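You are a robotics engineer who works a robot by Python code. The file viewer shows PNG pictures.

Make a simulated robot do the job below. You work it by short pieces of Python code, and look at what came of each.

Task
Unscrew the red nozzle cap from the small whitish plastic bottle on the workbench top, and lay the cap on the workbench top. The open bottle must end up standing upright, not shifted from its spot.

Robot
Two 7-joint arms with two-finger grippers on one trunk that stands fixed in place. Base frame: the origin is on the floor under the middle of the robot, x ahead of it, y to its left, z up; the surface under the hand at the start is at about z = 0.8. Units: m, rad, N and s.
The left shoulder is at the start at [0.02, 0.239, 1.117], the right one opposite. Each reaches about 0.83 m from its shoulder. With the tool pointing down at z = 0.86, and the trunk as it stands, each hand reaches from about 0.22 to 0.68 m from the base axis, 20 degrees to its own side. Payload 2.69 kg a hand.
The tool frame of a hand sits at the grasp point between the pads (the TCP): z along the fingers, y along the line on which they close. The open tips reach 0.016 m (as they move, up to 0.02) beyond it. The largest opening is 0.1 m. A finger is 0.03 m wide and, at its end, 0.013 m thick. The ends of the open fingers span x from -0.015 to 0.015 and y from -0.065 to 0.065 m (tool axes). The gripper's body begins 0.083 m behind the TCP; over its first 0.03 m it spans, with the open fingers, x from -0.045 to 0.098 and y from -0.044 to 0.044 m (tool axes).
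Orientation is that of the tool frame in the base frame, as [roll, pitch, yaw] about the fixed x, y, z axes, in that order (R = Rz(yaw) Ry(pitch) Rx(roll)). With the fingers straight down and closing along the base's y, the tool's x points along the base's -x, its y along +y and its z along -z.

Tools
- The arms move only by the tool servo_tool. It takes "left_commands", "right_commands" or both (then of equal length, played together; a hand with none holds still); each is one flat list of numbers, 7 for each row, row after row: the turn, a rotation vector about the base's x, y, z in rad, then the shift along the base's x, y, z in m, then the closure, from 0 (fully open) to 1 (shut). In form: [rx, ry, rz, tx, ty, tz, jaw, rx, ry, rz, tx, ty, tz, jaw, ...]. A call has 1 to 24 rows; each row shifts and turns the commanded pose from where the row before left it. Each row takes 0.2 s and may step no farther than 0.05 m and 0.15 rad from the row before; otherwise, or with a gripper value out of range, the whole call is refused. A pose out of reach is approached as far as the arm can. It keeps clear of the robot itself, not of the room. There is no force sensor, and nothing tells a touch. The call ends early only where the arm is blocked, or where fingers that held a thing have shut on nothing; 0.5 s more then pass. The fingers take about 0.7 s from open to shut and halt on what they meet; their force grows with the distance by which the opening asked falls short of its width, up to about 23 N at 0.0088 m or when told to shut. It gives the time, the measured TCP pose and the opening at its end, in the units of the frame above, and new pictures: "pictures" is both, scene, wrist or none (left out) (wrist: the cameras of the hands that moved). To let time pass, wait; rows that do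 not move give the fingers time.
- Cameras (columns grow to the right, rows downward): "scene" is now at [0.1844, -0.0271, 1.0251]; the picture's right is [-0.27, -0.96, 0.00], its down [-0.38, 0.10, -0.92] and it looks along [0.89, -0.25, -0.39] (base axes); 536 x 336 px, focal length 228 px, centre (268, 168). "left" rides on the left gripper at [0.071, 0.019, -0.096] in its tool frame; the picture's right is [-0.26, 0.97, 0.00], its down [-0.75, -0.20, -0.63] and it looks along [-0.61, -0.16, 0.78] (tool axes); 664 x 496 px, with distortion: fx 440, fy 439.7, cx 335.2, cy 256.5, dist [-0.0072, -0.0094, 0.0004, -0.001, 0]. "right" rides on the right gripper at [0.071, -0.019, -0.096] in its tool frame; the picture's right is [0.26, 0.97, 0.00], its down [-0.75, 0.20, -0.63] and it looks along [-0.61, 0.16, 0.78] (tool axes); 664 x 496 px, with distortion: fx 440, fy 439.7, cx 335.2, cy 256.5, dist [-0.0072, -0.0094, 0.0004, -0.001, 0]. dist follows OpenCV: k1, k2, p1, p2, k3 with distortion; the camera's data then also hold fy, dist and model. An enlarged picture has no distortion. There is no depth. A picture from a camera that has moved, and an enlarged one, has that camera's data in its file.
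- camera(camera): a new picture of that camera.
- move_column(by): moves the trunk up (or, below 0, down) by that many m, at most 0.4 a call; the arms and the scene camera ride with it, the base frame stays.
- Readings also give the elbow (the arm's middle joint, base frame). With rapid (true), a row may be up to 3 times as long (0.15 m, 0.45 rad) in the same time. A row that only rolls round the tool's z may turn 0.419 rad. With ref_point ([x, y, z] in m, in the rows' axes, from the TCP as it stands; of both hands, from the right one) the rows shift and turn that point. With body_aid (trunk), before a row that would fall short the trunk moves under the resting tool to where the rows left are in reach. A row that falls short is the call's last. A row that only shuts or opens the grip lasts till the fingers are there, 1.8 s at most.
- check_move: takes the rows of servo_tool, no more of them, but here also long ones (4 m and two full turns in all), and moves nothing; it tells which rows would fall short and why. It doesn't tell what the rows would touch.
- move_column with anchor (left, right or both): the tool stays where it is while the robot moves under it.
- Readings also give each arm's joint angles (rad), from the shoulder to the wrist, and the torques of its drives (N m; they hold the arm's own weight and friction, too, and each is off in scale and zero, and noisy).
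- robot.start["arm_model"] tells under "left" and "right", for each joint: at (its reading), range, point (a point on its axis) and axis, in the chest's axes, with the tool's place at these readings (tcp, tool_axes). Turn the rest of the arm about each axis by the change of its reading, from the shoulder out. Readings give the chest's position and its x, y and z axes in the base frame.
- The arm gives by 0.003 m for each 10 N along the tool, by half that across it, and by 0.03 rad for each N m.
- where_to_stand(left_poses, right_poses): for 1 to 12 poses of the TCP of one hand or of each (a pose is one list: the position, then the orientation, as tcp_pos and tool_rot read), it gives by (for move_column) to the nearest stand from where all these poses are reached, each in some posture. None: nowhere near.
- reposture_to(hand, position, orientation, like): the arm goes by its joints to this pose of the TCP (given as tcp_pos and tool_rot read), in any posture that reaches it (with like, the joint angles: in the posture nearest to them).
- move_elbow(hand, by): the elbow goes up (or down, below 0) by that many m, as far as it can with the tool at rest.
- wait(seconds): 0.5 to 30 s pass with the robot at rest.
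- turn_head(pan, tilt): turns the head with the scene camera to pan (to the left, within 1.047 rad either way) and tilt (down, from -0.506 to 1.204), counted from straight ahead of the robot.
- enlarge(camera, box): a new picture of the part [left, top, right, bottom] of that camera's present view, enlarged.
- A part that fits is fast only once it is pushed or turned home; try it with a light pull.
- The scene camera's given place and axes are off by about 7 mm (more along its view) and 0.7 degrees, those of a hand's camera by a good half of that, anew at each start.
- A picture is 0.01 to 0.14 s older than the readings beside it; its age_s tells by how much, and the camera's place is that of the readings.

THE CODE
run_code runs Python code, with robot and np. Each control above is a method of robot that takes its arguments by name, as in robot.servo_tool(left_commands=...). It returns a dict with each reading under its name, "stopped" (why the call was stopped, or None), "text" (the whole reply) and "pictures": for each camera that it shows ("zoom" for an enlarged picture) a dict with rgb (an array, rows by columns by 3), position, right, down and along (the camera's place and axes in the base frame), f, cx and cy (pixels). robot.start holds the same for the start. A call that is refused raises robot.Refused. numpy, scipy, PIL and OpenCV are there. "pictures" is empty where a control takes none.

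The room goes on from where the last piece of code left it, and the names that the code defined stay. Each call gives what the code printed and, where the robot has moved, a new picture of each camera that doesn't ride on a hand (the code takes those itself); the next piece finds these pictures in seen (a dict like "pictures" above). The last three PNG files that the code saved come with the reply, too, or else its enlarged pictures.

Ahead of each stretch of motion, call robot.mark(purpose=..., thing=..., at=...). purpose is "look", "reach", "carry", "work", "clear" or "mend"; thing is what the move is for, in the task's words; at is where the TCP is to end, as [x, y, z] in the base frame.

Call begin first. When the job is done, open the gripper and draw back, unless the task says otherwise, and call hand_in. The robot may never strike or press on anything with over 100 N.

Request:
begin()

```text
The code runs in /workdir/runs/start0.
clock: 0.0
left_tcp_pos: [0.4243, -0.0705, 1.1213]
left_tool_rot: [3.139, 0.001, -3.141]
left_opening: 0.0999
left_joint angles: [2.073, -0.014, 1.59, 1.253, 2.032, 1.728, -1.834]
left_joint torques: [16.7, 3.39, 5.51, -2.64, 0.03, 0.01, -0.03]
left_elbow: [0.2985, 0.2068, 1.2707]
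right_tcp_pos: [0.352, -0.4904, 1.0972]
right_tool_rot: [3.14, -0.006, -3.141]
right_opening: 0.0999
right_joint angles: [3.0, 0.311, -0.541, 1.747, -0.201, -1.108, -0.501]
right_joint torques: [11.34, -7.57, 0.92, -5.06, -0.15, -0.19, -0.08]
right_elbow: [0.0887, -0.3532, 1.4139]
trunk travel left (down, up): [-0.344, 0.346]
chest position: [0.0194, 0.0003, 1.1168]
chest axes: [[0.9999, 0.0003, -0.0172], [-0.0003, 1.0, 0.0001], [0.0172, -0.0001, 0.9999]]
head pan, tilt: [-0.272, 0.382]
at 0 s; pictures: scene
```

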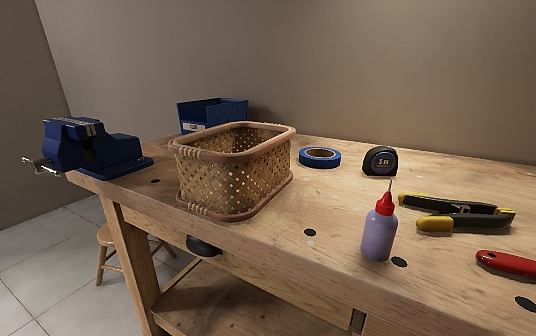

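```python
import json
s=robot.start
print(s.keys())
for k,v in s.items():
    if k not in('pictures','text'): print(k, v)
print({k:v for k,v in s['pictures']['scene'].items() if k!='rgb'})
from PIL import Image
r=robot.enlarge(camera='scene', box=[330,165,430,275])
print(r['text']); print({k:v for k,v in r['pictures']['zoom'].items() if k!='rgb'}, r['pictures']['zoom']['rgb'].shape)
Z0=r['pictures']['zoom']
Image.fromarray(Z0['rgb']).save('z0.png')
for c in ['left','right']:
    r=robot.camera(camera=c)
    p=r['pictures'][c]
    print({k:v for k,v in p.items() if k!='rgb'})
    Image.fromarray(p['rgb']).save(c+'0.png')
    globals()['P0'+c]=p
```

```text
dict_keys(['stopped', 'text', 'clock', 'left_tcp_pos', 'left_tool_rot', 'left_opening', 'left_joint angles', 'left_joint torques', 'left_elbow', 'right_tcp_pos', 'right_tool_rot', 'right_opening', 'right_joint angles', 'right_joint torques', 'right_elbow', 'trunk travel left (down, up)', 'chest position', 'chest axes', 'head pan, tilt', 'pictures', 'arm_model'])
stopped None
clock 0.0
left_tcp_pos [0.4243, -0.0705, 1.1213]
left_tool_rot [3.139, 0.001, -3.141]
left_opening 0.0999
left_joint angles [2.073, -0.014, 1.59, 1.253, 2.032, 1.728, -1.834]
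left_joint torques [16.7, 3.39, 5.51, -2.64, 0.03, 0.01, -0.03]
left_elbow [0.2985, 0.2068, 1.2707]
right_tcp_pos [0.352, -0.4904, 1.0972]
right_tool_rot [3.14, -0.006, -3.141]
right_opening 0.0999
right_joint angles [3.0, 0.311, -0.541, 1.747, -0.201, -1.108, -0.501]
right_joint torques [11.34, -7.57, 0.92, -5.06, -0.15, -0.19, -0.08]
right_elbow [0.0887, -0.3532, 1.4139]
trunk travel left (down, up) [-0.344, 0.346]
chest position [0.0194, 0.0003, 1.1168]
chest axes [[0.9999, 0.0003, -0.0172], [-0.0003, 1.0, 0.0001], [0.0172, -0.0001, 0.9999]]
head pan, tilt [-0.272, 0.382]
arm_model {'left': {'at': [2.07258, -0.01361, 1.58947, 1.25227, 2.03121, 1.72857, -1.83399], 'range': [[-1.15192, 2.96706], [-0.40143, 2.56563], [-2.56563, 2.56563], [0.03491, 2.51327], [-2.86234, 2.86234], [-2.00713, 2.00713], [-3.00197, 3.00197]], 'point': [[0.0007, 0.1699, 0.0004], [0.0007, 0.2389, 0.0004], [0.0847, 0.2376, 0.0484], [0.28, 0.205, 0.1606], [0.3286, 0.123, 0.1901], [0.3796, -0.07, 0.2234], [0.3814, -0.0699, 0.1684]], 'axis': [[0.0, -1.0, 0.0001], [-0.4961, 0.0001, 0.8683], [-0.8682, 0.0135, -0.496], [0.4958, -0.0187, -0.8682], [-0.2519, 0.9537, -0.1644], [0.9649, 0.2606, 0.0336], [-0.0343, -0.0016, 0.9994]], 'slides': [False, False, False, False, False, False, False], 'tcp': [0.3866, -0.0696, 0.0185], 'tool_axes': [[-0.9994, -0.0004, -0.0343], [-0.0004, 1.0, 0.0016], [0.0343, 0.0016, -0.9994]]}, 'right': {'at': [3.0004, 0.31119, -0.5414, 1.74742, -0.20159, -1.10811, -0.50108], 'range': [[-1.15192, 2.96706], [-0.40143, 2.56563], [-2.56563, 2.56563], [0.03491, 2.51327], [-2.86234, 2.86234], [-2.00713, 2.00713], [-3.00197, 3.00197]], 'point': [[0.0007, -0.1697, 0.0005], [0.0007, -0.2387, 0.0005], [0.0121, -0.2683, 0.0918], [0.0632, -0.3519, 0.2973], [0.1469, -0.4043, 0.283], [0.3082, -0.4911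, 0.1971], [0.3098, -0.491, 0.1421]], 'axis': [[0.0, -1.0, 0.0001], [0.9923, 0.0, -0.1236], [0.1176, -0.3062, 0.9447], [0.5438, 0.8158, 0.1967], [0.7973, -0.4291, -0.4244], [-0.4804, -0.8769, -0.0158], [0.029, 0.0022, -0.9996]], 'slides': [False, False, False, False, False, False, False], 'tcp': [0.3142, -0.4907, -0.0078], 'tool_axes': [[-0.9996, 0.0003, -0.029], [0.0002, 1.0, 0.0022], [0.029, 0.0022, -0.9996]]}}
{'position': array([ 0.1844, -0.0271,  1.0251]), 'right': array([-0.2695, -0.963 ,  0.0046]), 'down': array([-0.3757,  0.1007, -0.9212]), 'along': array([ 0.8867, -0.25  , -0.389 ]), 'f': 228.2, 'cx': 268.0, 'cy': 168.0, 'age_s': 0.043}
3.05 times; it has an f, cx and cy of its own
{'position': array([ 0.1844, -0.0271,  1.0251]), 'right': array([-0.2695, -0.963 ,  0.0046]), 'down': array([-0.3757,  0.1007, -0.9212]), 'along': array([ 0.8867, -0.25  , -0.389 ]), 'f': 697.0, 'cx': -74.1, 'cy': 9.2, 'age_s': 0.043} (336, 536, 3)
{'position': array([ 0.3559, -0.051 ,  1.2174]), 'right': array([0.2569, 0.9664, 0.0023]), 'down': array([ 0.751 , -0.2011,  0.6289]), 'along': array([ 0.6083, -0.1598, -0.7774]), 'f': 440.0, 'cx': 335.2, 'cy': 256.5, 'fy': 439.7, 'dist': array([-0.0072, -0.0094,  0.0004, -0.001 ,  0.    ]), 'model': 'radial', 'age_s': 0.025}
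{'position': array([ 0.2827, -0.5093,  1.1937]), 'right': array([-0.2571,  0.9664,  0.0047]), 'down': array([0.754 , 0.1976, 0.6265]), 'along': array([ 0.6045,  0.1646, -0.7794]), 'f': 440.0, 'cx': 335.2, 'cy': 256.5, 'fy': 439.7, 'dist': array([-0.0072, -0.0094,  0.0004, -0.001 ,  0.    ]), 'model': 'radial', 'age_s': 0.043}
at 0 s; pictures: z0.png, left0.png, right0.png
```

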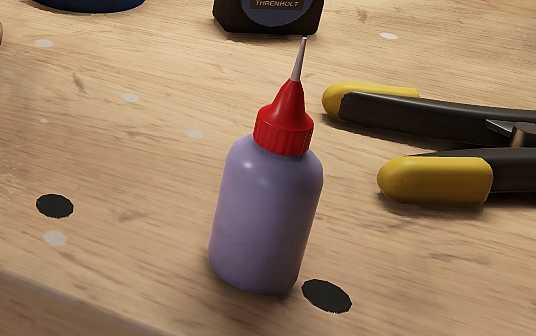

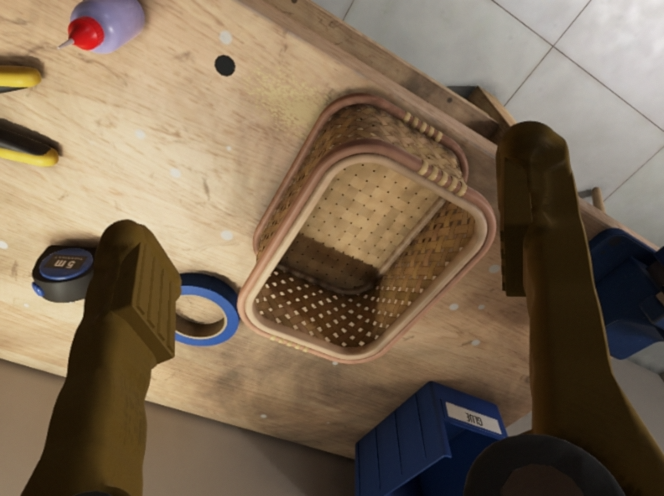

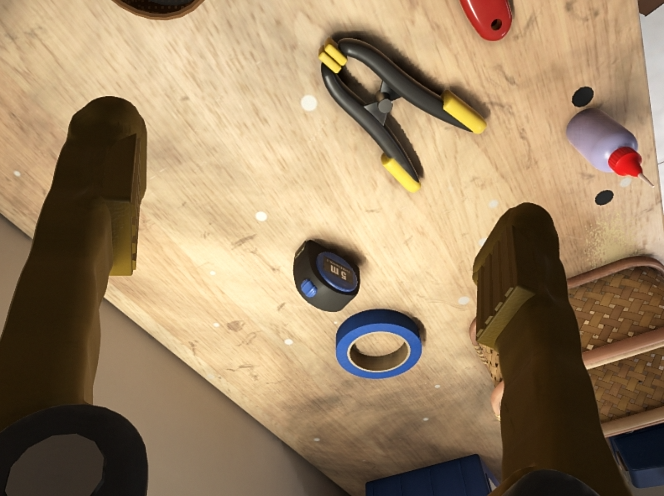

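```python
import cv2
from scipy.spatial.transform import Rotation as Rot
def zoom(c,box,name):
    r=robot.enlarge(camera=c, box=box); p=r['pictures']['zoom']
    Image.fromarray(p['rgb']).save(name+'.png'); print(name,p['rgb'].shape,p['f'],p['cx'],p['cy'])
    return p
ZS=zoom('scene',[330,170,430,270],'zs')
ZL=zoom('left',[40,0,170,97],'zl')
ZR=zoom('right',[534,95,664,200],'zr')
Image.fromarray(ZS['rgb']).resize((1072,672),Image.LANCZOS).save('zs.png')
```

```text
zs (336, 536, 3) 766.7 -108.3 -6.7
zl (498, 664, 3) 2199.7 1490.6 1297.8
zr (498, 664, 3) 2050.9 -909.0 762.5
at 0 s; pictures: zl.png, zr.png, zs.png
```

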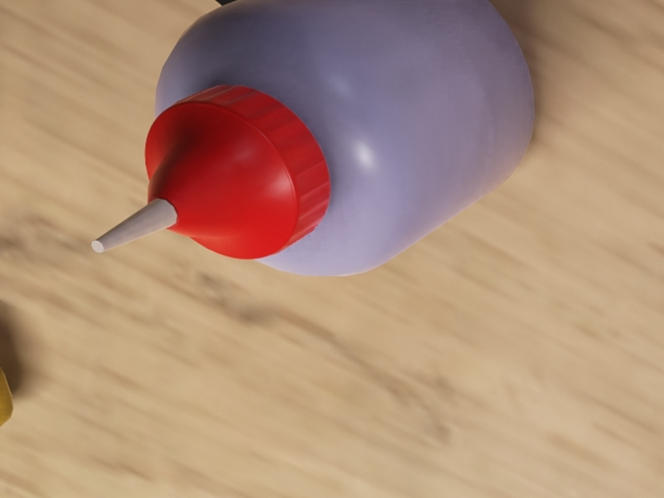

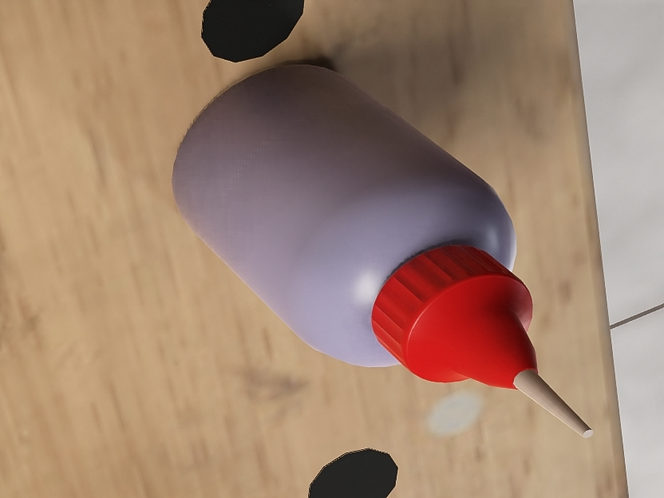

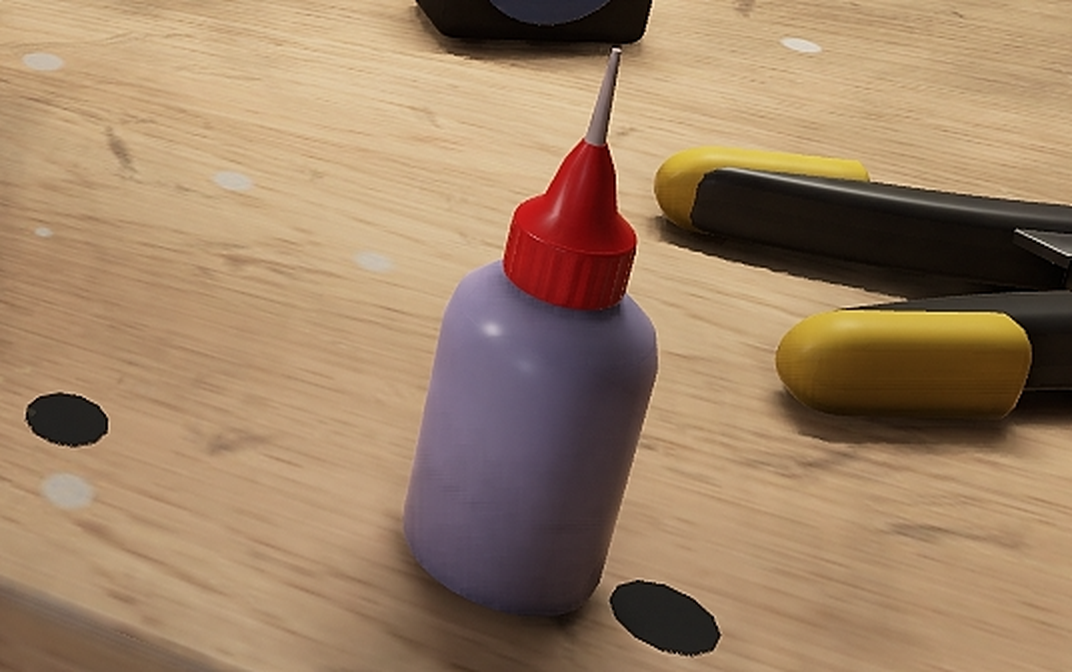

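```python
def ray(p,u,v):
    if 'dist' in p:
        K=np.array([[p['f'],0,p['cx']],[0,p['fy'],p['cy']],[0,0,1]])
        x,y=cv2.undistortPoints(np.array([[[u,v]]],float),K,np.array(p['dist']))[0,0]
    else: x,y=(u-p['cx'])/p['f'],(v-p['cy'])/p['f']
    d=p['along']+x*p['right']+y*p['down']
    return np.array(p['position']),d/np.linalg.norm(d)
def tri(*rs):
    A=np.zeros((3,3));b=np.zeros(3)
    for o,d in rs:
        M=np.eye(3)-np.outer(d,d);A+=M;b+=M@o
    X=np.linalg.solve(A,b)
    return X,[round(float(np.linalg.norm(np.cross(X-o,d))),4) for o,d in rs]
def onz(p,u,v,z):
    o,d=ray(p,u,v);return o+d*(z-o[2])/d[2]
def proj(p,X):
    X=np.atleast_2d(X)-p['position']
    c=np.stack([X@p['right'],X@p['down'],X@p['along']],1)
    if 'dist' in p:
        K=np.array([[p['f'],0,p['cx']],[0,p['fy'],p['cy']],[0,0,1]])
        return cv2.projectPoints(c,np.zeros(3),np.zeros(3),K,np.array(p['dist']))[0][:,0]
    return np.stack([p['cx']+p['f']*c[:,0]/c[:,2],p['cy']+p['f']*c[:,1]/c[:,2]],1)
np.set_printoptions(precision=4,suppress=True)
print('tip',tri(ray(ZS,308,24.5),ray(ZL,97,246),ray(ZR,589,433)), tri(ray(ZL,97,246),ray(ZR,589,433)))
print('nozbase',tri(ray(ZS,298,70.5),ray(ZL,165,213),ray(ZR,525,380)), tri(ray(ZL,165,213),ray(ZR,525,380)))
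S0=s['pictures']['scene']
print('hole1',tri(ray(ZS,33.5,209.5),ray(P0left,225,65.5),ray(P0right,604,197.5)),tri(ray(P0left,225,65.5),ray(P0right,604,197.5)))
print('spot',tri(ray(ZS,33.5,245.5),ray(P0left,226,37.5),ray(ZR,455,413)),tri(ray(P0left,226,37.5),ray(ZR,455,413)))
print('hole2',tri(ray(ZS,332.5,309),ray(P0right,583,97)))
```

```text
tip (array([ 0.3801, -0.2389,  0.9111]), [0.0033, 0.0033, 0.002]) (array([ 0.3788, -0.241 ,  0.9133]), [0.0015, 0.0015])
nozbase (array([ 0.3802, -0.2389,  0.8928]), [0.0031, 0.0033, 0.0018]) (array([ 0.3791, -0.2408,  0.8953]), [0.0014, 0.0014])
hole1 (array([ 0.4424, -0.1723,  0.7968]), [0.004, 0.0043, 0.001]) (array([ 0.4408, -0.1753,  0.8009]), [0.0009, 0.0009])
spot (array([ 0.4207, -0.162 ,  0.7966]), [0.0039, 0.0043, 0.001]) (array([ 0.4194, -0.1651,  0.8008]), [0.001, 0.001])
hole2 (array([ 0.3561, -0.2553,  0.7958]), [0.001, 0.001])
at 0 s; pictures: none, as the robot has not moved
```

```python
from PIL import ImageDraw
def ring(c,z,r,n=60):
    t=np.linspace(0,2*np.pi,n);return np.stack([c[0]+r*np.cos(t),c[1]+r*np.sin(t),z+0*t],1)
def overlay(p,c,prof,name,shift=(0,0),sc=2):
    im=Image.fromarray(p['rgb']);im=im.resize((im.width*sc,im.height*sc),Image.LANCZOS);d=ImageDraw.Draw(im)
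    for z,r in prof:
        q=(proj(p,ring(c,z,r))+np.array(shift))*sc
        d.line([tuple(a) for a in q],fill=(0,255,0),width=1)
    im.save(name)
C=np.array([0.379,-0.2408])
prof=[(0.9133,0.001),(0.8953,0.0022),(0.879,0.0105),(0.868,0.0105),(0.856,0.019),(0.804,0.019)]
for p,tip,n in [(ZS,(308,24.5),'zs'),(ZL,(97,246),'zl'),(ZR,(589,433),'zr')]:
    sh=np.array(tip)-proj(p,[*C,0.9133])[0]
    overlay(p,C,prof,n+'.png',sh)
```

```text
at 0 s; pictures: zs.png, zl.png, zr.png
```

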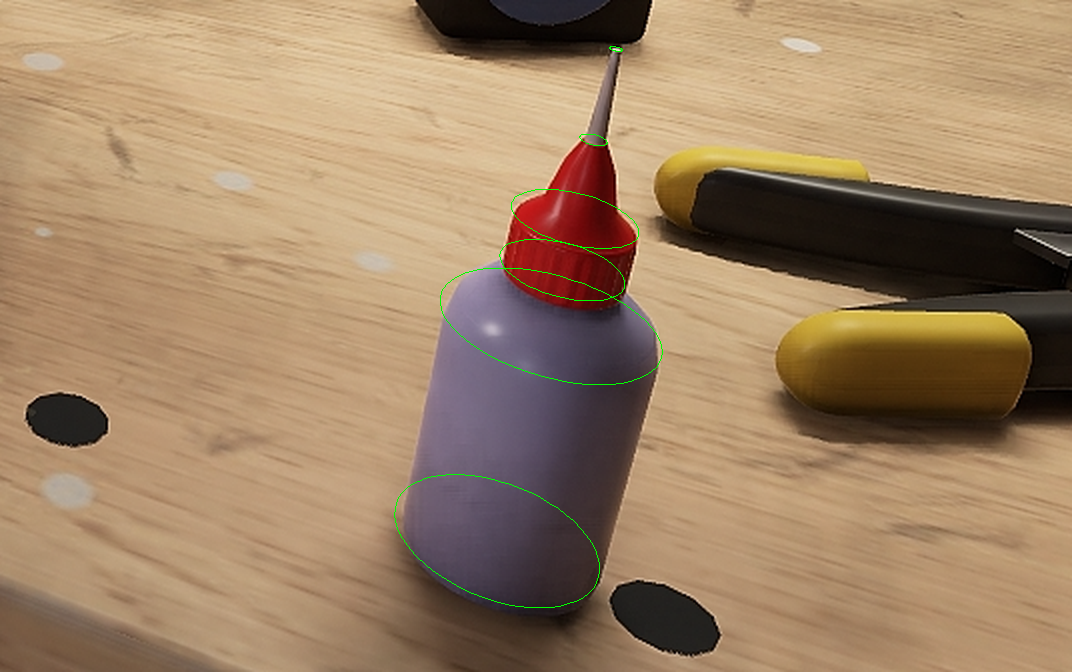

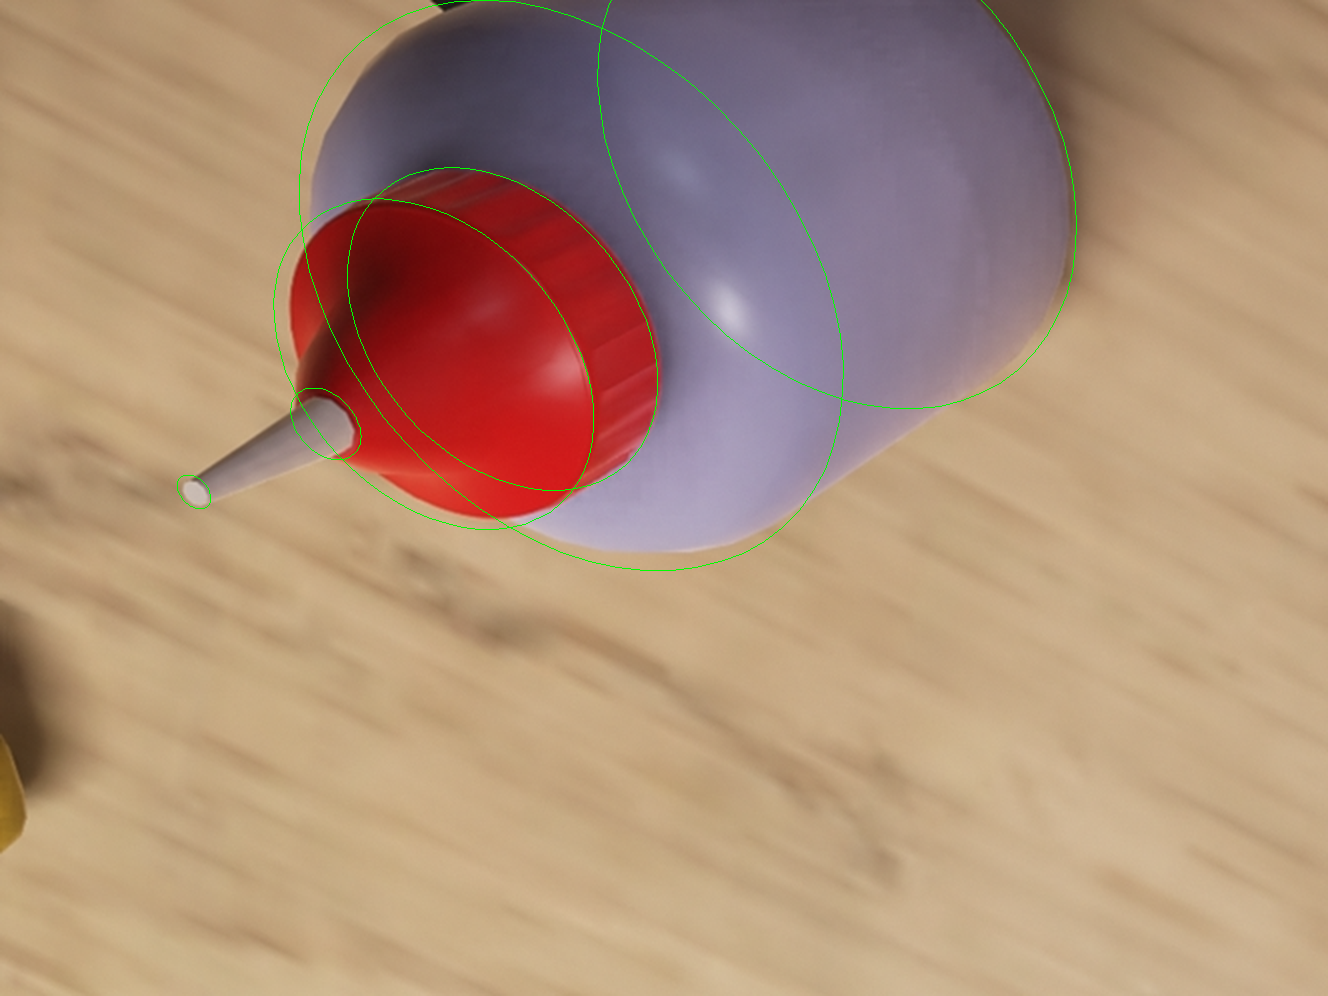

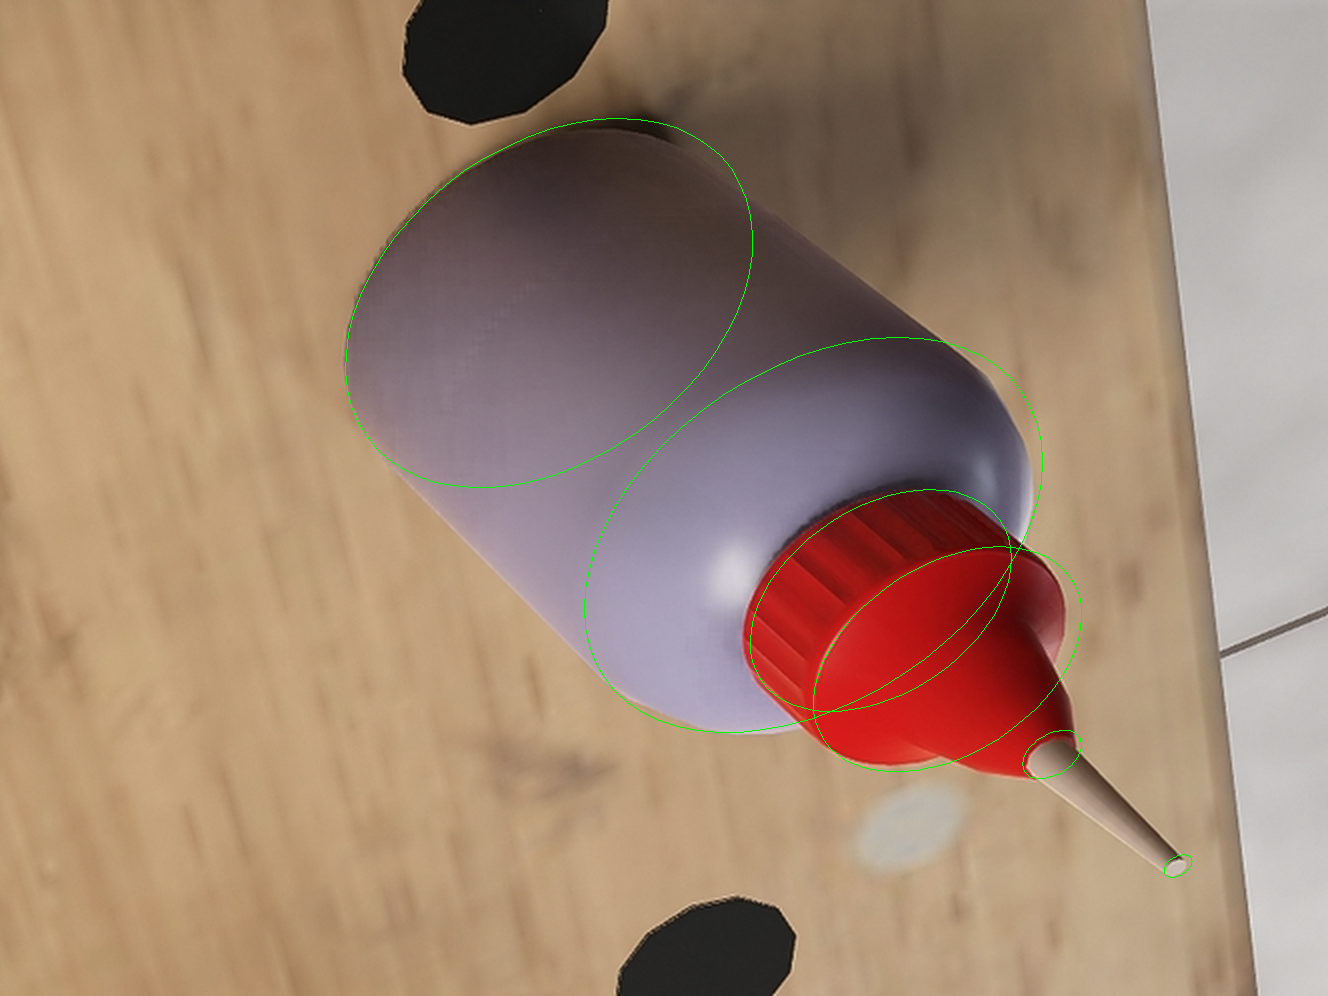

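```python
def ortho(p,z=0.801,x=(0.1,0.8),y=(-0.65,0.25),res=0.001):
    xs=np.arange(x[1],x[0],-res);ys=np.arange(y[1],y[0],-res)
    X,Y=np.meshgrid(xs,ys,indexing='ij');P=np.stack([X,Y,z+0*X],-1).reshape(-1,3)
    Q=P-p['position'];c=np.stack([Q@p['right'],Q@p['down'],Q@p['along']],1)
    u=p['cx']+p['f']*c[:,0]/c[:,2];v=p['cy']+p['f']*c[:,1]/c[:,2]
    u[c[:,2]<0.01]=-10
    im=cv2.remap(p['rgb'],u.reshape(X.shape).astype('f'),v.reshape(X.shape).astype('f'),cv2.INTER_LINEAR)
    im=Image.fromarray(im);d=ImageDraw.Draw(im)
    for a in np.arange(np.ceil(x[0]*10)/10,x[1],0.1):
        r=(x[1]-a)/res;d.line([(0,r),(im.width,r)],fill=(0,255,0));d.text((2,r),'x%.1f'%a,fill=(255,255,0))
    for a in np.arange(np.ceil(y[0]*10)/10,y[1],0.1):
        r=(y[1]-a)/res;d.line([(r,0),(r,im.height)],fill=(0,255,0));d.text((r,2),'y%.1f'%a,fill=(255,255,0))
    return im
a=ortho(S0,z=0.795);b=ortho(P0right)
a.save('o1.png');b.save('o2.png')
F=zoom('right',[0,80,250,300],'f')
for u,v in [(637,0),(657,160),(663,220)]: print(onz(P0right,u,v,0.801))
for u,v in [(240,0),(330,60)]: print(onz(P0left,u,v,0.801))
```

```text
f (498, 664, 3) 986.3 783.1 400.0
[ 0.2754 -0.2625  0.801 ]
[ 0.3889 -0.151   0.801 ]
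[ 0.4476 -0.0946  0.801 ]
[ 0.3968 -0.1424  0.801 ]
[ 0.4616 -0.0828  0.801 ]
at 0 s; pictures: o1.png, o2.png, f.png
```

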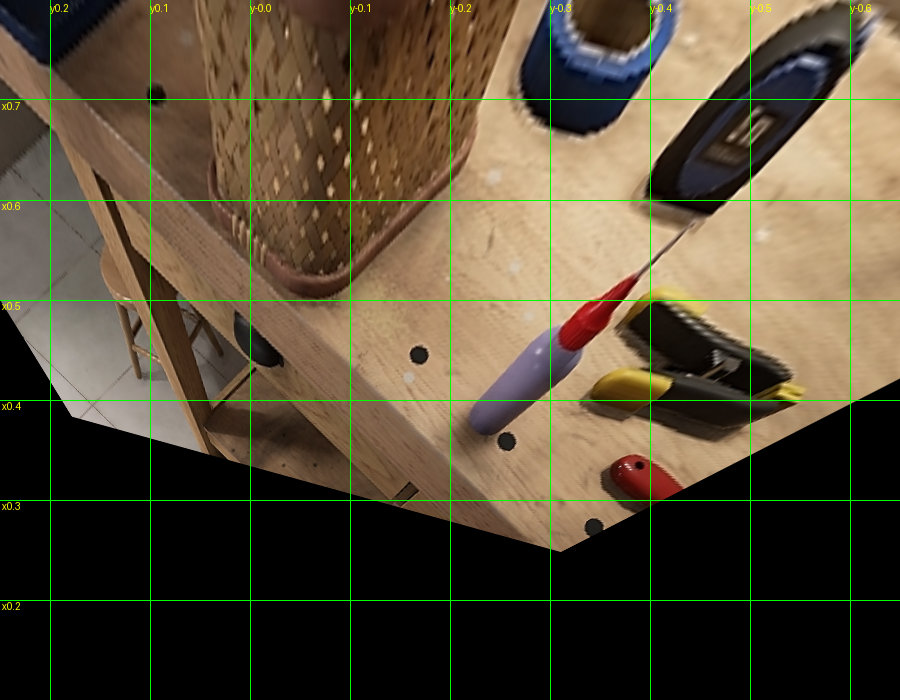

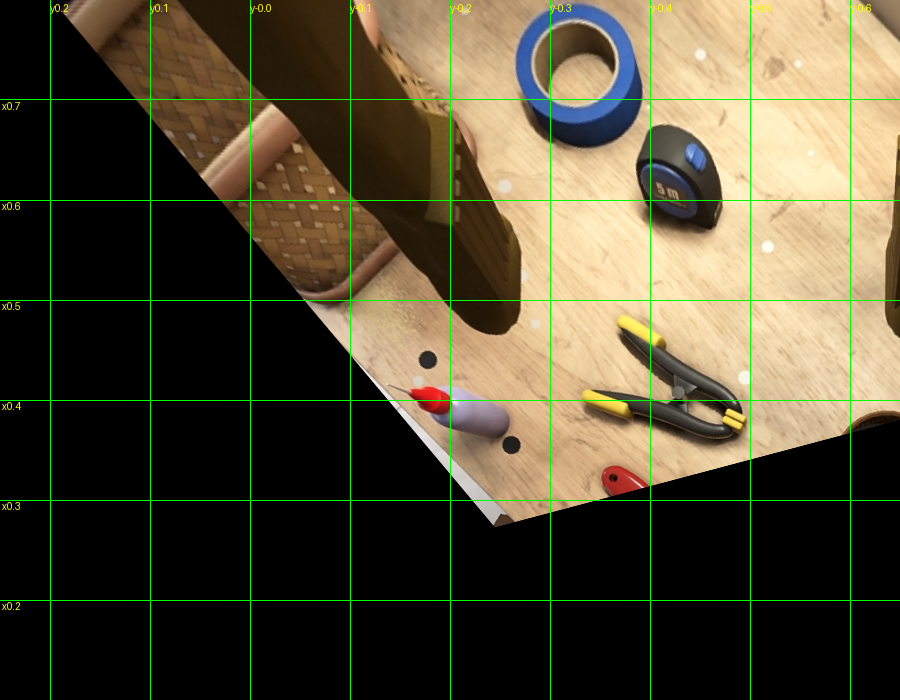

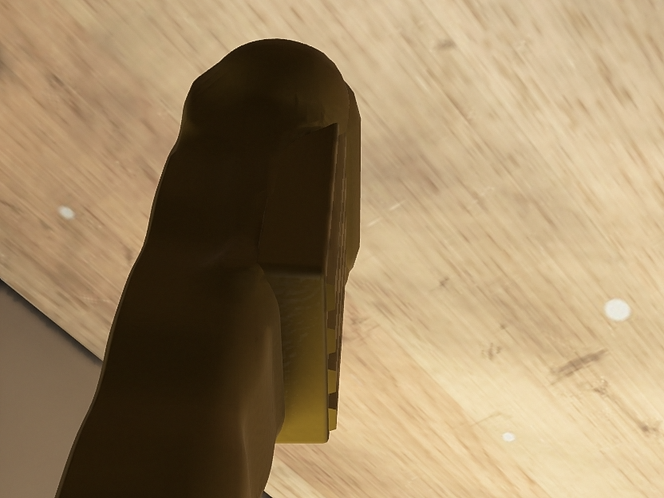

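```python
F2=zoom('right',[420,190,620,360],'f')
AM=s['arm_model']
state=dict(s)
def fk(hand,q,st=None,allp=False):
    st=st or state
    m=AM[hand];T=np.eye(4);pts=[]
    for i in range(7):
        a=np.array(m['axis'][i]);a/=np.linalg.norm(a);p=np.array(m['point'][i])
        pts.append(T[:3,:3]@p+T[:3,3])
        R=Rot.from_rotvec(a*(q[i]-m['at'][i])).as_matrix()
        Ti=np.eye(4);Ti[:3,:3]=R;Ti[:3,3]=p-R@p;T=T@Ti
    A=np.array(st['chest axes']).T;c=np.array(st['chest position'])
    pos=A@(T[:3,:3]@np.array(m['tcp'])+T[:3,3])+c
    R=A@T[:3,:3]@np.array(m['tool_axes']).T
    if allp: return pos,R,np.array(pts)@A.T+c
    return pos,R
for h in ['left','right']:
    p,R,pts=fk(h,s[h+'_joint angles'],allp=True);print(p,Rot.from_matrix(R).as_euler('xyz'),s[h+'_tcp_pos']);print(pts)
```

```text
f (498, 664, 3) 1280.0 -208.9 194.9
[ 0.4058 -0.0696  1.1288] [3.1406 0.0169 3.1409] [0.4243, -0.0705, 1.1213]
[[ 0.0201  0.1702  1.1172]
 [ 0.02    0.2392  1.1172]
 [ 0.1048  0.2379  1.1638]
 [ 0.302   0.2052  1.2727]
 [ 0.351   0.1232  1.3014]
 [ 0.4024 -0.0699  1.3338]
 [ 0.4032 -0.0698  1.2788]]
[ 0.3338 -0.4902  1.1036] [ 3.1392  0.0122 -3.1416] [0.352, -0.4904, 1.0972]
[[ 0.0202 -0.1694  1.1173]
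 [ 0.0202 -0.2384  1.1173]
 [ 0.0332 -0.268   1.2084]
 [ 0.0879 -0.3515  1.4129]
 [ 0.1714 -0.4039  1.3972]
 [ 0.3313 -0.4906  1.3086]
 [ 0.332  -0.4905  1.2536]]
at 0 s; pictures: f.png
```

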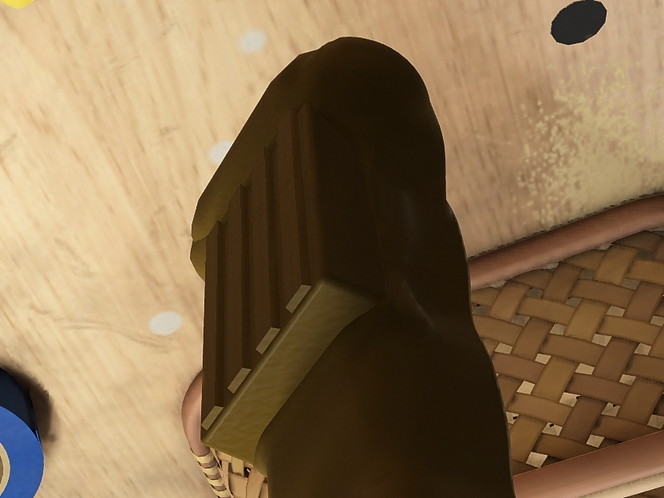

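```python
def Rof(e): return Rot.from_euler('xyz',e)
def side(h,t,up=False):
    h,t=np.radians([h,t]);z=np.array([np.cos(h)*np.cos(t),np.sin(h)*np.cos(t),-np.sin(t)])
    y=np.array([-np.sin(h),np.cos(h),0.])*(-1 if up else 1)
    return Rot.from_matrix(np.stack([np.cross(y,z),y,z],1))
pL=np.array(s['left_tcp_pos']);RL=Rof(s['left_tool_rot'])
pR=np.array(s['right_tcp_pos']);RR=Rof(s['right_tool_rot'])
G=np.array([*C,0.831])
for up in (False,True):
  for h in (-50,-60,-70,-80):
    for t in ((20,28) if not up else (10,)):
        R=side(h,t,up);z=R.as_matrix()[:,2]
        pre=G-0.07*z
        rv=(R*RL.inv()).as_rotvec()
        try:
            r=robot.check_move(left_commands=[*rv,*(pre-pL),0, 0,0,0,*(G-pre),0])
            print(up,h,t,round(np.linalg.norm(rv),2),r['text'])
        except robot.Refused as e: print(e)
print(r.keys())
for a in (0,-2,-2.6,-3,-3.4,-3.8):
    d=np.array([*C,0.96])-pR
    r=robot.check_move(right_commands=[0,0,a/2,*(d/2),0.5]*2+[0,0,0,0,0,-0.073,0.5])
    print(a,r['text'])
```

```text
False -50 20 1.47 every row is in reach
False -50 28 1.36 every row is in reach
False -60 20 1.56 every row is in reach
False -60 28 1.47 every row is in reach
False -70 20 1.67 every row is in reach
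False -70 28 1.59 every row is in reach
False -80 20 1.79 every row is in reach
False -80 28 1.71 every row is in reach
True -50 10 2.48 every row is in reach
True -60 10 2.36 every row is in reach
True -70 10 2.23 every row is in reach
True -80 10 2.11 every row is in reach
dict_keys(['stopped', 'text', 'every row is in reach', 'pictures'])
0 every row is in reach
-2 every row is in reach
-2.6 every row is in reach
-3 every row is in reach
-3.4 every row is in reach
-3.8 right hand would fall short: row 2, 3 (row 2: the arm would meet the robot's body; short by 0.014 m and 0.175 rad; another posture of the arm reaches the last pose; with body_aid the robot looks for a place from which the rows are in reach)
at 0 s; pictures: scene
```

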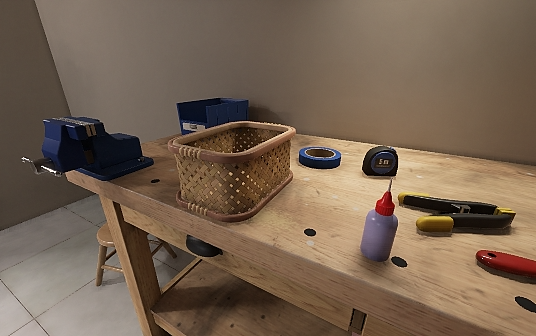

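```python
Cor=Rot.from_rotvec([0,0.0165,0]).as_matrix()
def fk2(h,q):
    p,R,pts=fk(h,q,allp=True);return Cor@p,Cor@R,pts@Cor.T
def track(h,q,poses):
    q=np.array(q,float);rg=np.array(AM[h]['range'])
    for p,R in poses:
        for it in range(8):
            p0,R0,_=fk2(h,q);e=np.r_[p-p0,0.3*(R*Rot.from_matrix(R0).inv()).as_rotvec()]
            if np.linalg.norm(e)<2e-4:break
            J=np.zeros((6,7))
            for i in range(7):
                d=q.copy();d[i]+=1e-4;p1,R1,_=fk2(h,d)
                J[:,i]=np.r_[p1-p0,0.3*(Rot.from_matrix(R1)*Rot.from_matrix(R0).inv()).as_rotvec()]/1e-4
            q=np.clip(q+J.T@np.linalg.solve(J@J.T+1e-4*np.eye(6),e),rg[:,0],rg[:,1])
    return q,np.linalg.norm(e)
def lin(p0,R0,p1,rv,n=30): return [(p0+(p1-p0)*t,Rot.from_rotvec(np.array(rv)*t)*R0) for t in np.linspace(0,1,n)]
for h,t in [(-55,25),(-65,25),(-72,28)]:
    R=side(h,t);q,e=track('left',s['left_joint angles'],lin(pL,RL,G,(R*RL.inv()).as_rotvec()));print(h,t,q,e);print(fk2('left',q)[2][3:])
for a in (0,-2.6,-3.0):
    q,e=track('right',s['right_joint angles'],lin(pR,RR,np.array([*C,0.887]),[0,0,a]));print(a,q,e);print(fk2('right',q)[2][3:])
R=side(-63,25);z=R.as_matrix()[:,2];pre=G-0.07*z;rv=(R*RL.inv()).as_rotvec()
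for a in (-2.4,-2.6,-2.8,-3.0):
    d=np.array([*C,0.96])-pR
    L=[*(rv/2),*((pre-pL)/2),0]*2+[0,0,0,*(G-pre),0]+[0]*7*13
    Rr=[0,0,a/2,*(d/2),0.5]*2+[0,0,0,0,0,-0.073,0.6]+[0,0,0.5,0,0,0,0.8]*13
    L=np.array(L,float).reshape(-1,7);L[2:,6]=0.63
    print(a,robot.check_move(left_commands=L.ravel().tolist(),right_commands=Rr)['text'])
```

```text
-55 25 [ 1.4593 -0.1617  1.035   1.7224 -0.0307  0.9017 -1.2825] 2.569640853040629e-06
[[ 0.3481  0.1623  1.0617]
 [ 0.3427  0.0762  1.0116]
 [ 0.2723 -0.0887  0.9177]
 [ 0.301  -0.1295  0.8943]]
-65 25 [ 1.3433 -0.0326  1.1643  1.7041 -0.0441  0.6576 -1.5586] 4.661852372647322e-06
[[ 0.3475  0.2017  1.0278]
 [ 0.3514  0.1108  0.9867]
 [ 0.3004 -0.0724  0.9177]
 [ 0.3215 -0.1176  0.8943]]
-72 28 [ 1.3273  0.0055  1.2297  1.6716  0.1679  0.4972 -1.8482] 3.315611020309502e-06
[[ 0.3477  0.2132  1.0243]
 [ 0.359   0.1212  0.9874]
 [ 0.323  -0.0687  0.9273]
 [ 0.338  -0.1148  0.9014]]
0 [ 2.5349 -0.0369 -0.032   2.17    0.1431 -0.3587 -0.1392] 6.343637262353792e-07
[[ 0.2506 -0.2274  1.3612]
 [ 0.311  -0.2316  1.2819]
 [ 0.3802 -0.2411  1.092 ]
 [ 0.3798 -0.241   1.037 ]]
-2.6 [ 2.4789 -0.4014 -0.2781  2.179   1.0299 -0.5828  1.6862] 0.0030859206125459456
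[[ 0.2491 -0.1199  1.3323]
 [ 0.3092 -0.1557  1.2612]
 [ 0.3778 -0.2428  1.092 ]
 [ 0.3781 -0.2423  1.0369]]
-3.0 [ 2.4794 -0.4014 -0.2769  2.1792  1.0277 -0.5807  2.0895] 0.0034263054604652715
[[ 0.249  -0.1198  1.3324]
 [ 0.3091 -0.1556  1.2613]
 [ 0.3778 -0.2425  1.092 ]
 [ 0.3781 -0.2421  1.0369]]
-2.4 every row is in reach
-2.6 every row is in reach
-2.8 every row is in reach
-3.0 every row is in reach
at 0 s; pictures: scene
```

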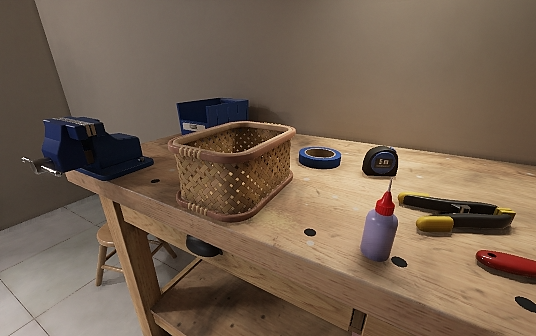

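```python
cmd={'left':[pL.copy(),RL,0.0],'right':[pR.copy(),RR,0.0]}
def ease(n,k=3):
    w=np.minimum(np.minimum(np.arange(1,n+1),np.arange(n,0,-1))/(k+1e-9),1);return np.cumsum(w)/w.sum()
def seg(h,p1,rv,j1,n,k=3,frm=None):
    p0,R0,j0=frm or cmd[h]
    return [(p0+(np.array(p1)-p0)*t,Rot.from_rotvec(np.array(rv,float)*t)*R0,j0+(j1-j0)*t) for t in ease(n,k)]
def rows(h,path):
    p,R,j=cmd[h];out=[]
    for p1,R1,j1 in path:
        out+=[*(R1*R.inv()).as_rotvec(),*(p1-p),float(np.clip(j1,0,1))];p,R=p1,R1
    return [float(x) for x in out]
log=[]
def show(r):
    print('stopped',r['stopped'],'clock',r['clock'])
    for h in ('left','right'):
        if h+'_tcp_pos' in r:
            print(h,r[h+'_tcp_pos'],r[h+'_tool_rot'],r[h+'_opening'],'err',np.array(r[h+'_tcp_pos'])-cmd[h][0],(Rof(r[h+'_tool_rot'])*cmd[h][1].inv()).as_rotvec())
            print('   q',r[h+'_joint angles'],'tau',r[h+'_joint torques'])
    print(r.get('chest position'),r.get('chest axes'))
def go(left=None,right=None,pictures='none',**kw):
    a={}
    if left:a['left_commands']=rows('left',left)
    if right:a['right_commands']=rows('right',right)
    c=robot.check_move(**a)
    if 'every row is in reach' not in c['text']:
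        print('NOT MOVED',c['text']);return None
    r=robot.servo_tool(**a,pictures=pictures,**kw)
    if left:cmd['left']=list(left[-1])
    if right:cmd['right']=list(right[-1])
    state.update({k:v for k,v in r.items() if k!='pictures'});log.append(r);show(r);return r
RG=side(-63,25);zG=RG.as_matrix()[:,2];pre=G-0.065*zG
Rdown=Rof([np.pi,0,np.pi])
Rw=Rot.from_rotvec([0,0,-2.9])*Rdown
Lp=seg('left',pre,(RG*RL.inv()).as_rotvec(),0.2,24)
Rp=seg('right',[*C,0.955],[0,0,-2.9],0.55,24,frm=[pR,Rdown,0.0])
robot.mark(purpose='reach',thing='small whitish plastic bottle and its red nozzle cap',at=G.tolist())
r=go(Lp,Rp,pictures='both')
print(r['text'])
P1=r['pictures'];st1=dict(state)
for c in ('left','right'): Image.fromarray(P1[c]['rgb']).save(c+'.png')
```

```text
stopped None clock 6.7
left [0.3507, -0.1875, 0.8593] [-3.131, 1.132, 2.053] 0.082 err [-0.0016  0.0008  0.0008] [0.0001 0.0051 0.0014]
   q [1.389, 0.11, 1.169, 1.998, -0.037, 0.836, -1.564] tau [14.84, -1.71, 6.86, 2.57, -0.58, 0.1, 0.0]
right [0.378, -0.2405, 0.9546] [-3.14, 0.004, 0.245] 0.044 err [-0.001   0.0003 -0.0004] [0.0006 0.0043 0.0034]
   q [2.702, -0.309, -0.204, 2.169, 0.62, -0.66, 2.328] tau [7.6, 2.11, -4.25, -3.47, -0.13, -0.18, -0.07]
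[0.0195, 0.0004, 1.1169] [[0.9998, 0.0001, -0.0173], [-0.0001, 1.0, 0.0], [0.0173, 0.0, 0.9998]]
clock: 6.7
left_tcp_pos: [0.3507, -0.1875, 0.8593]
left_tool_rot: [-3.131, 1.132, 2.053]
left_opening: 0.082
left_joint angles: [1.389, 0.11, 1.169, 1.998, -0.037, 0.836, -1.564]
left_joint torques: [14.84, -1.71, 6.86, 2.57, -0.58, 0.1, 0.0]
left_elbow: [0.3355, 0.2471, 1.0484]
right_tcp_pos: [0.378, -0.2405, 0.9546]
right_tool_rot: [-3.14, 0.004, 0.245]
right_opening: 0.044
right_joint angles: [2.702, -0.309, -0.204, 2.169, 0.62, -0.66, 2.328]
right_joint torques: [7.6, 2.11, -4.25, -3.47, -0.13, -0.18, -0.07]
right_elbow: [0.1811, -0.145, 1.3848]
left joints allow a turn about the tool's z of: [1.745, -3.491]
right joints allow a turn about the tool's z of: [0.175, -6.283]
trunk travel left (down, up): [-0.344, 0.346]
chest position: [0.0195, 0.0004, 1.1169]
chest axes: [[0.9998, 0.0001, -0.0173], [-0.0001, 1.0, 0.0], [0.0173, 0.0, 0.9998]]
head pan, tilt: [-0.272, 0.382]
at 7 s; pictures: scene, left.png, right.png
```

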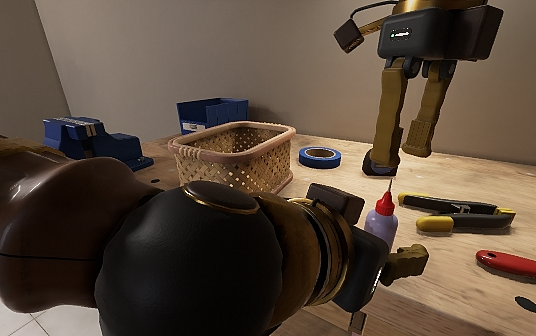

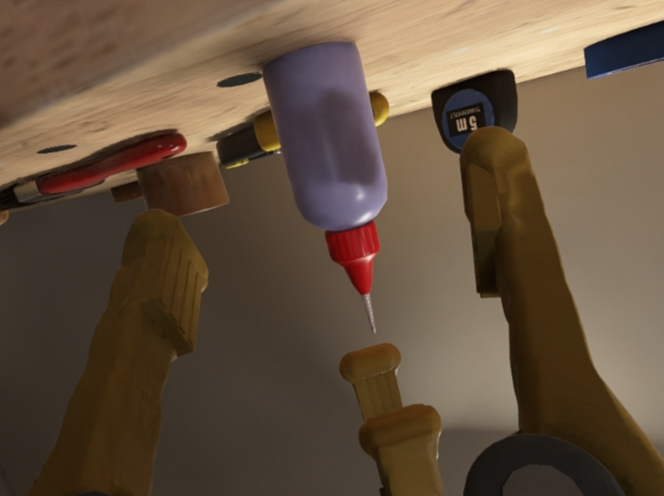

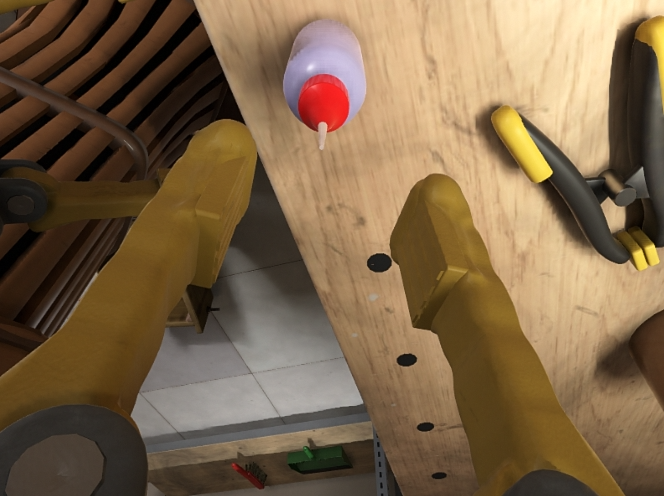

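```python
ZL1=zoom('left',[230,210,490,440],'zl')
ZR1=zoom('right',[230,10,420,160],'zr')
ZS1=zoom('scene',[340,110,460,230],'zs')
for p in (ZL1,ZR1,ZS1): print(proj(p,[[*C,0.9133],[*C,0.8953],st1['right_tcp_pos']]))
Image.fromarray(ZS1['rgb']).resize((1072,672),Image.LANCZOS).save('zs.png')
```

```text
zl (498, 664, 3) 949.3 277.7 100.5
zr (498, 664, 3) 1448.5 364.9 815.9
zs (336, 536, 3) 638.9 -101.6 162.4
[[374.5728 257.9666]
 [355.4477 174.5191]
 [412.1013 439.3158]]
[[372.9259 530.4439]
 [372.5673 455.0157]
 [365.0901 776.4043]]
[[261.0153 182.459 ]
 [251.6353 220.273 ]
 [285.9188  88.5415]]
at 7 s; pictures: zl.png, zr.png, zs.png
```

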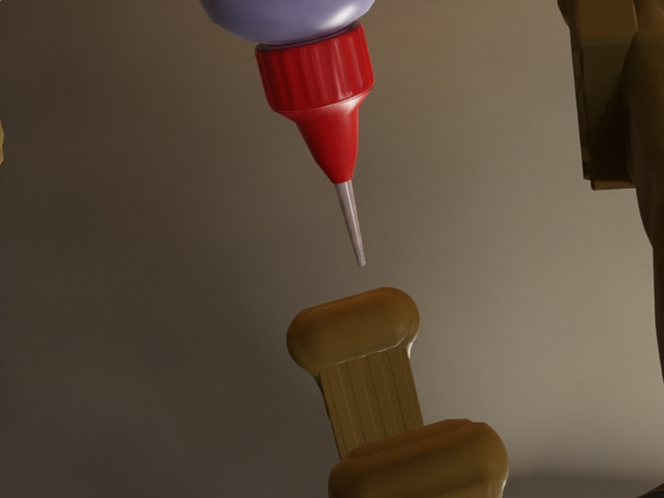

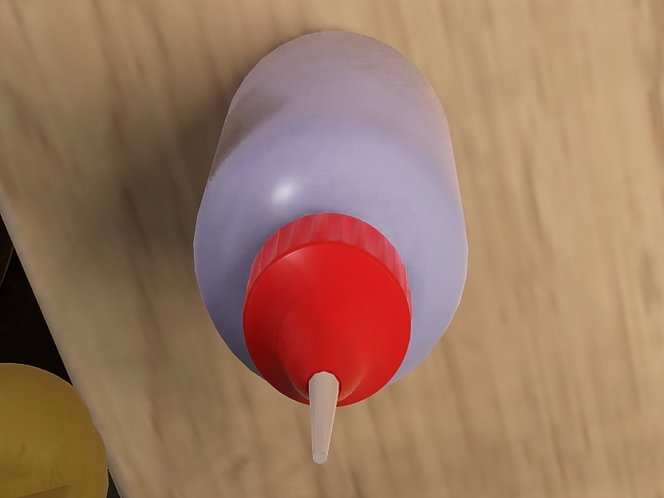

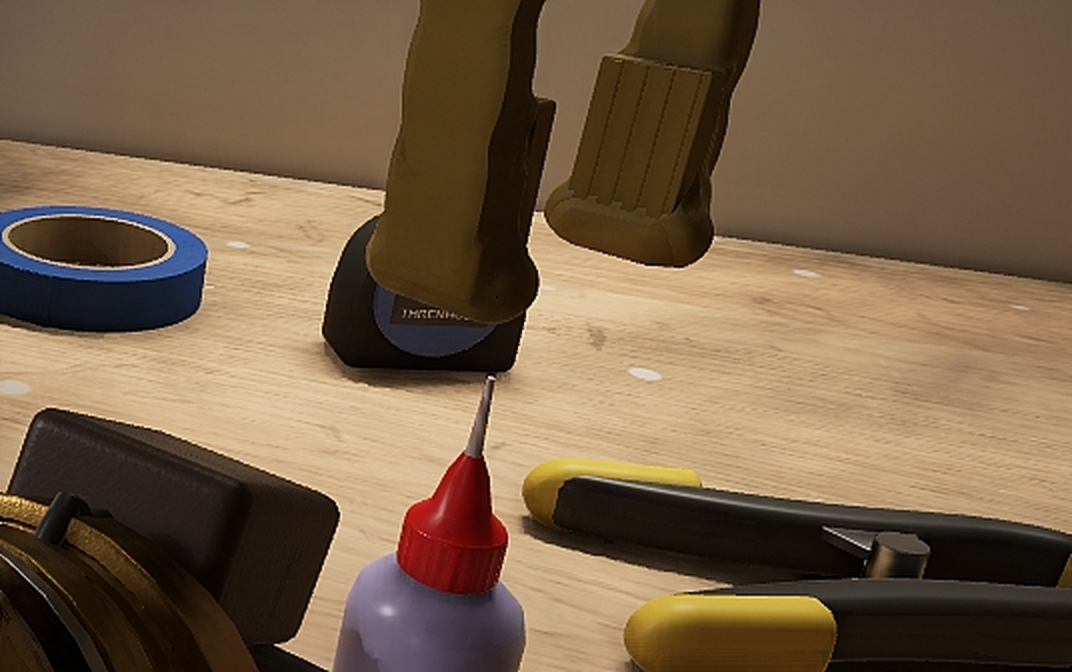

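```python
FRa=zoom('right',[150,170,290,300],'fa')
FRb=zoom('right',[370,220,510,345],'fb')
FS=zoom('scene',[375,105,455,175],'fs')
Image.fromarray(FS['rgb']).resize((1072,672),Image.LANCZOS).save('fs.png')
```

```text
fa (498, 664, 3) 1683.1 772.7 331.5
fb (498, 664, 3) 1748.5 -85.5 145.4
fs (336, 536, 3) 1095.3 -437.6 302.4
at 7 s; pictures: fa.png, fb.png, fs.png
```

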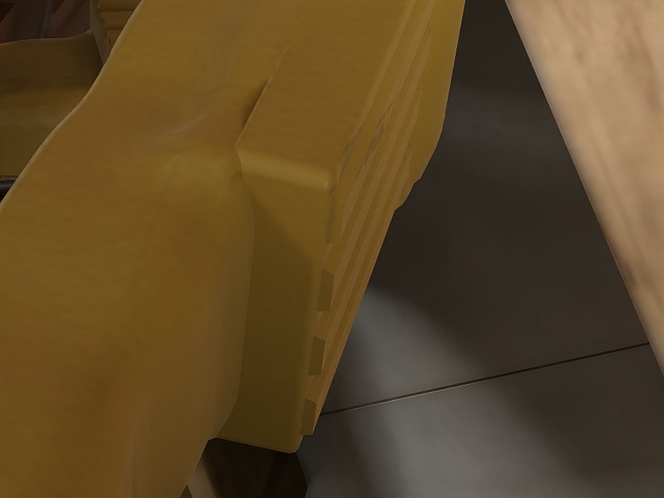

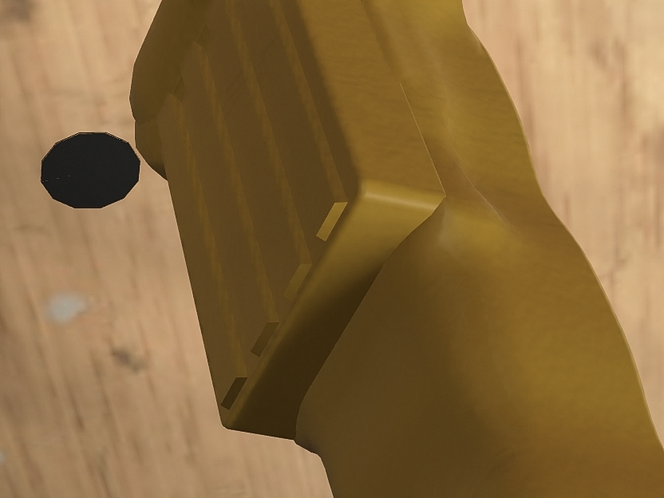

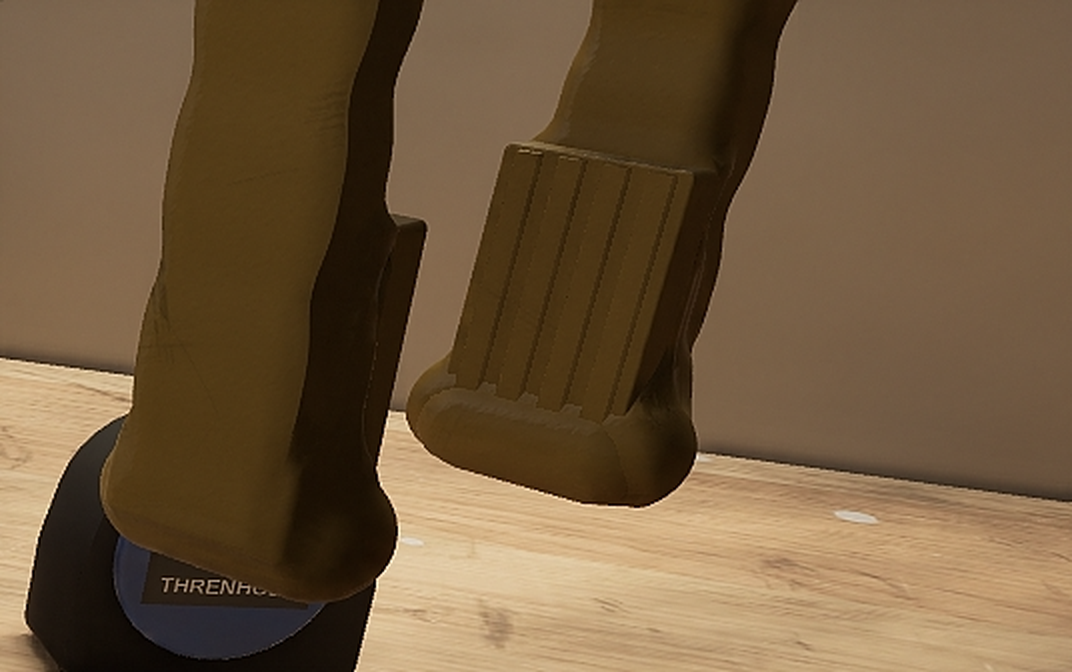

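```python
FLa=zoom('left',[110,240,250,370],'fa')
FLb=zoom('left',[420,180,560,310],'fb')
FLc=zoom('left',[20,20,400,240],'fc')
```

```text
fa (498, 664, 3) 1681.9 925.7 63.2
fb (498, 664, 3) 1677.6 -260.4 293.3
fc (498, 664, 3) 761.6 551.1 453.5
at 7 s; pictures: fa.png, fb.png, fc.png
```

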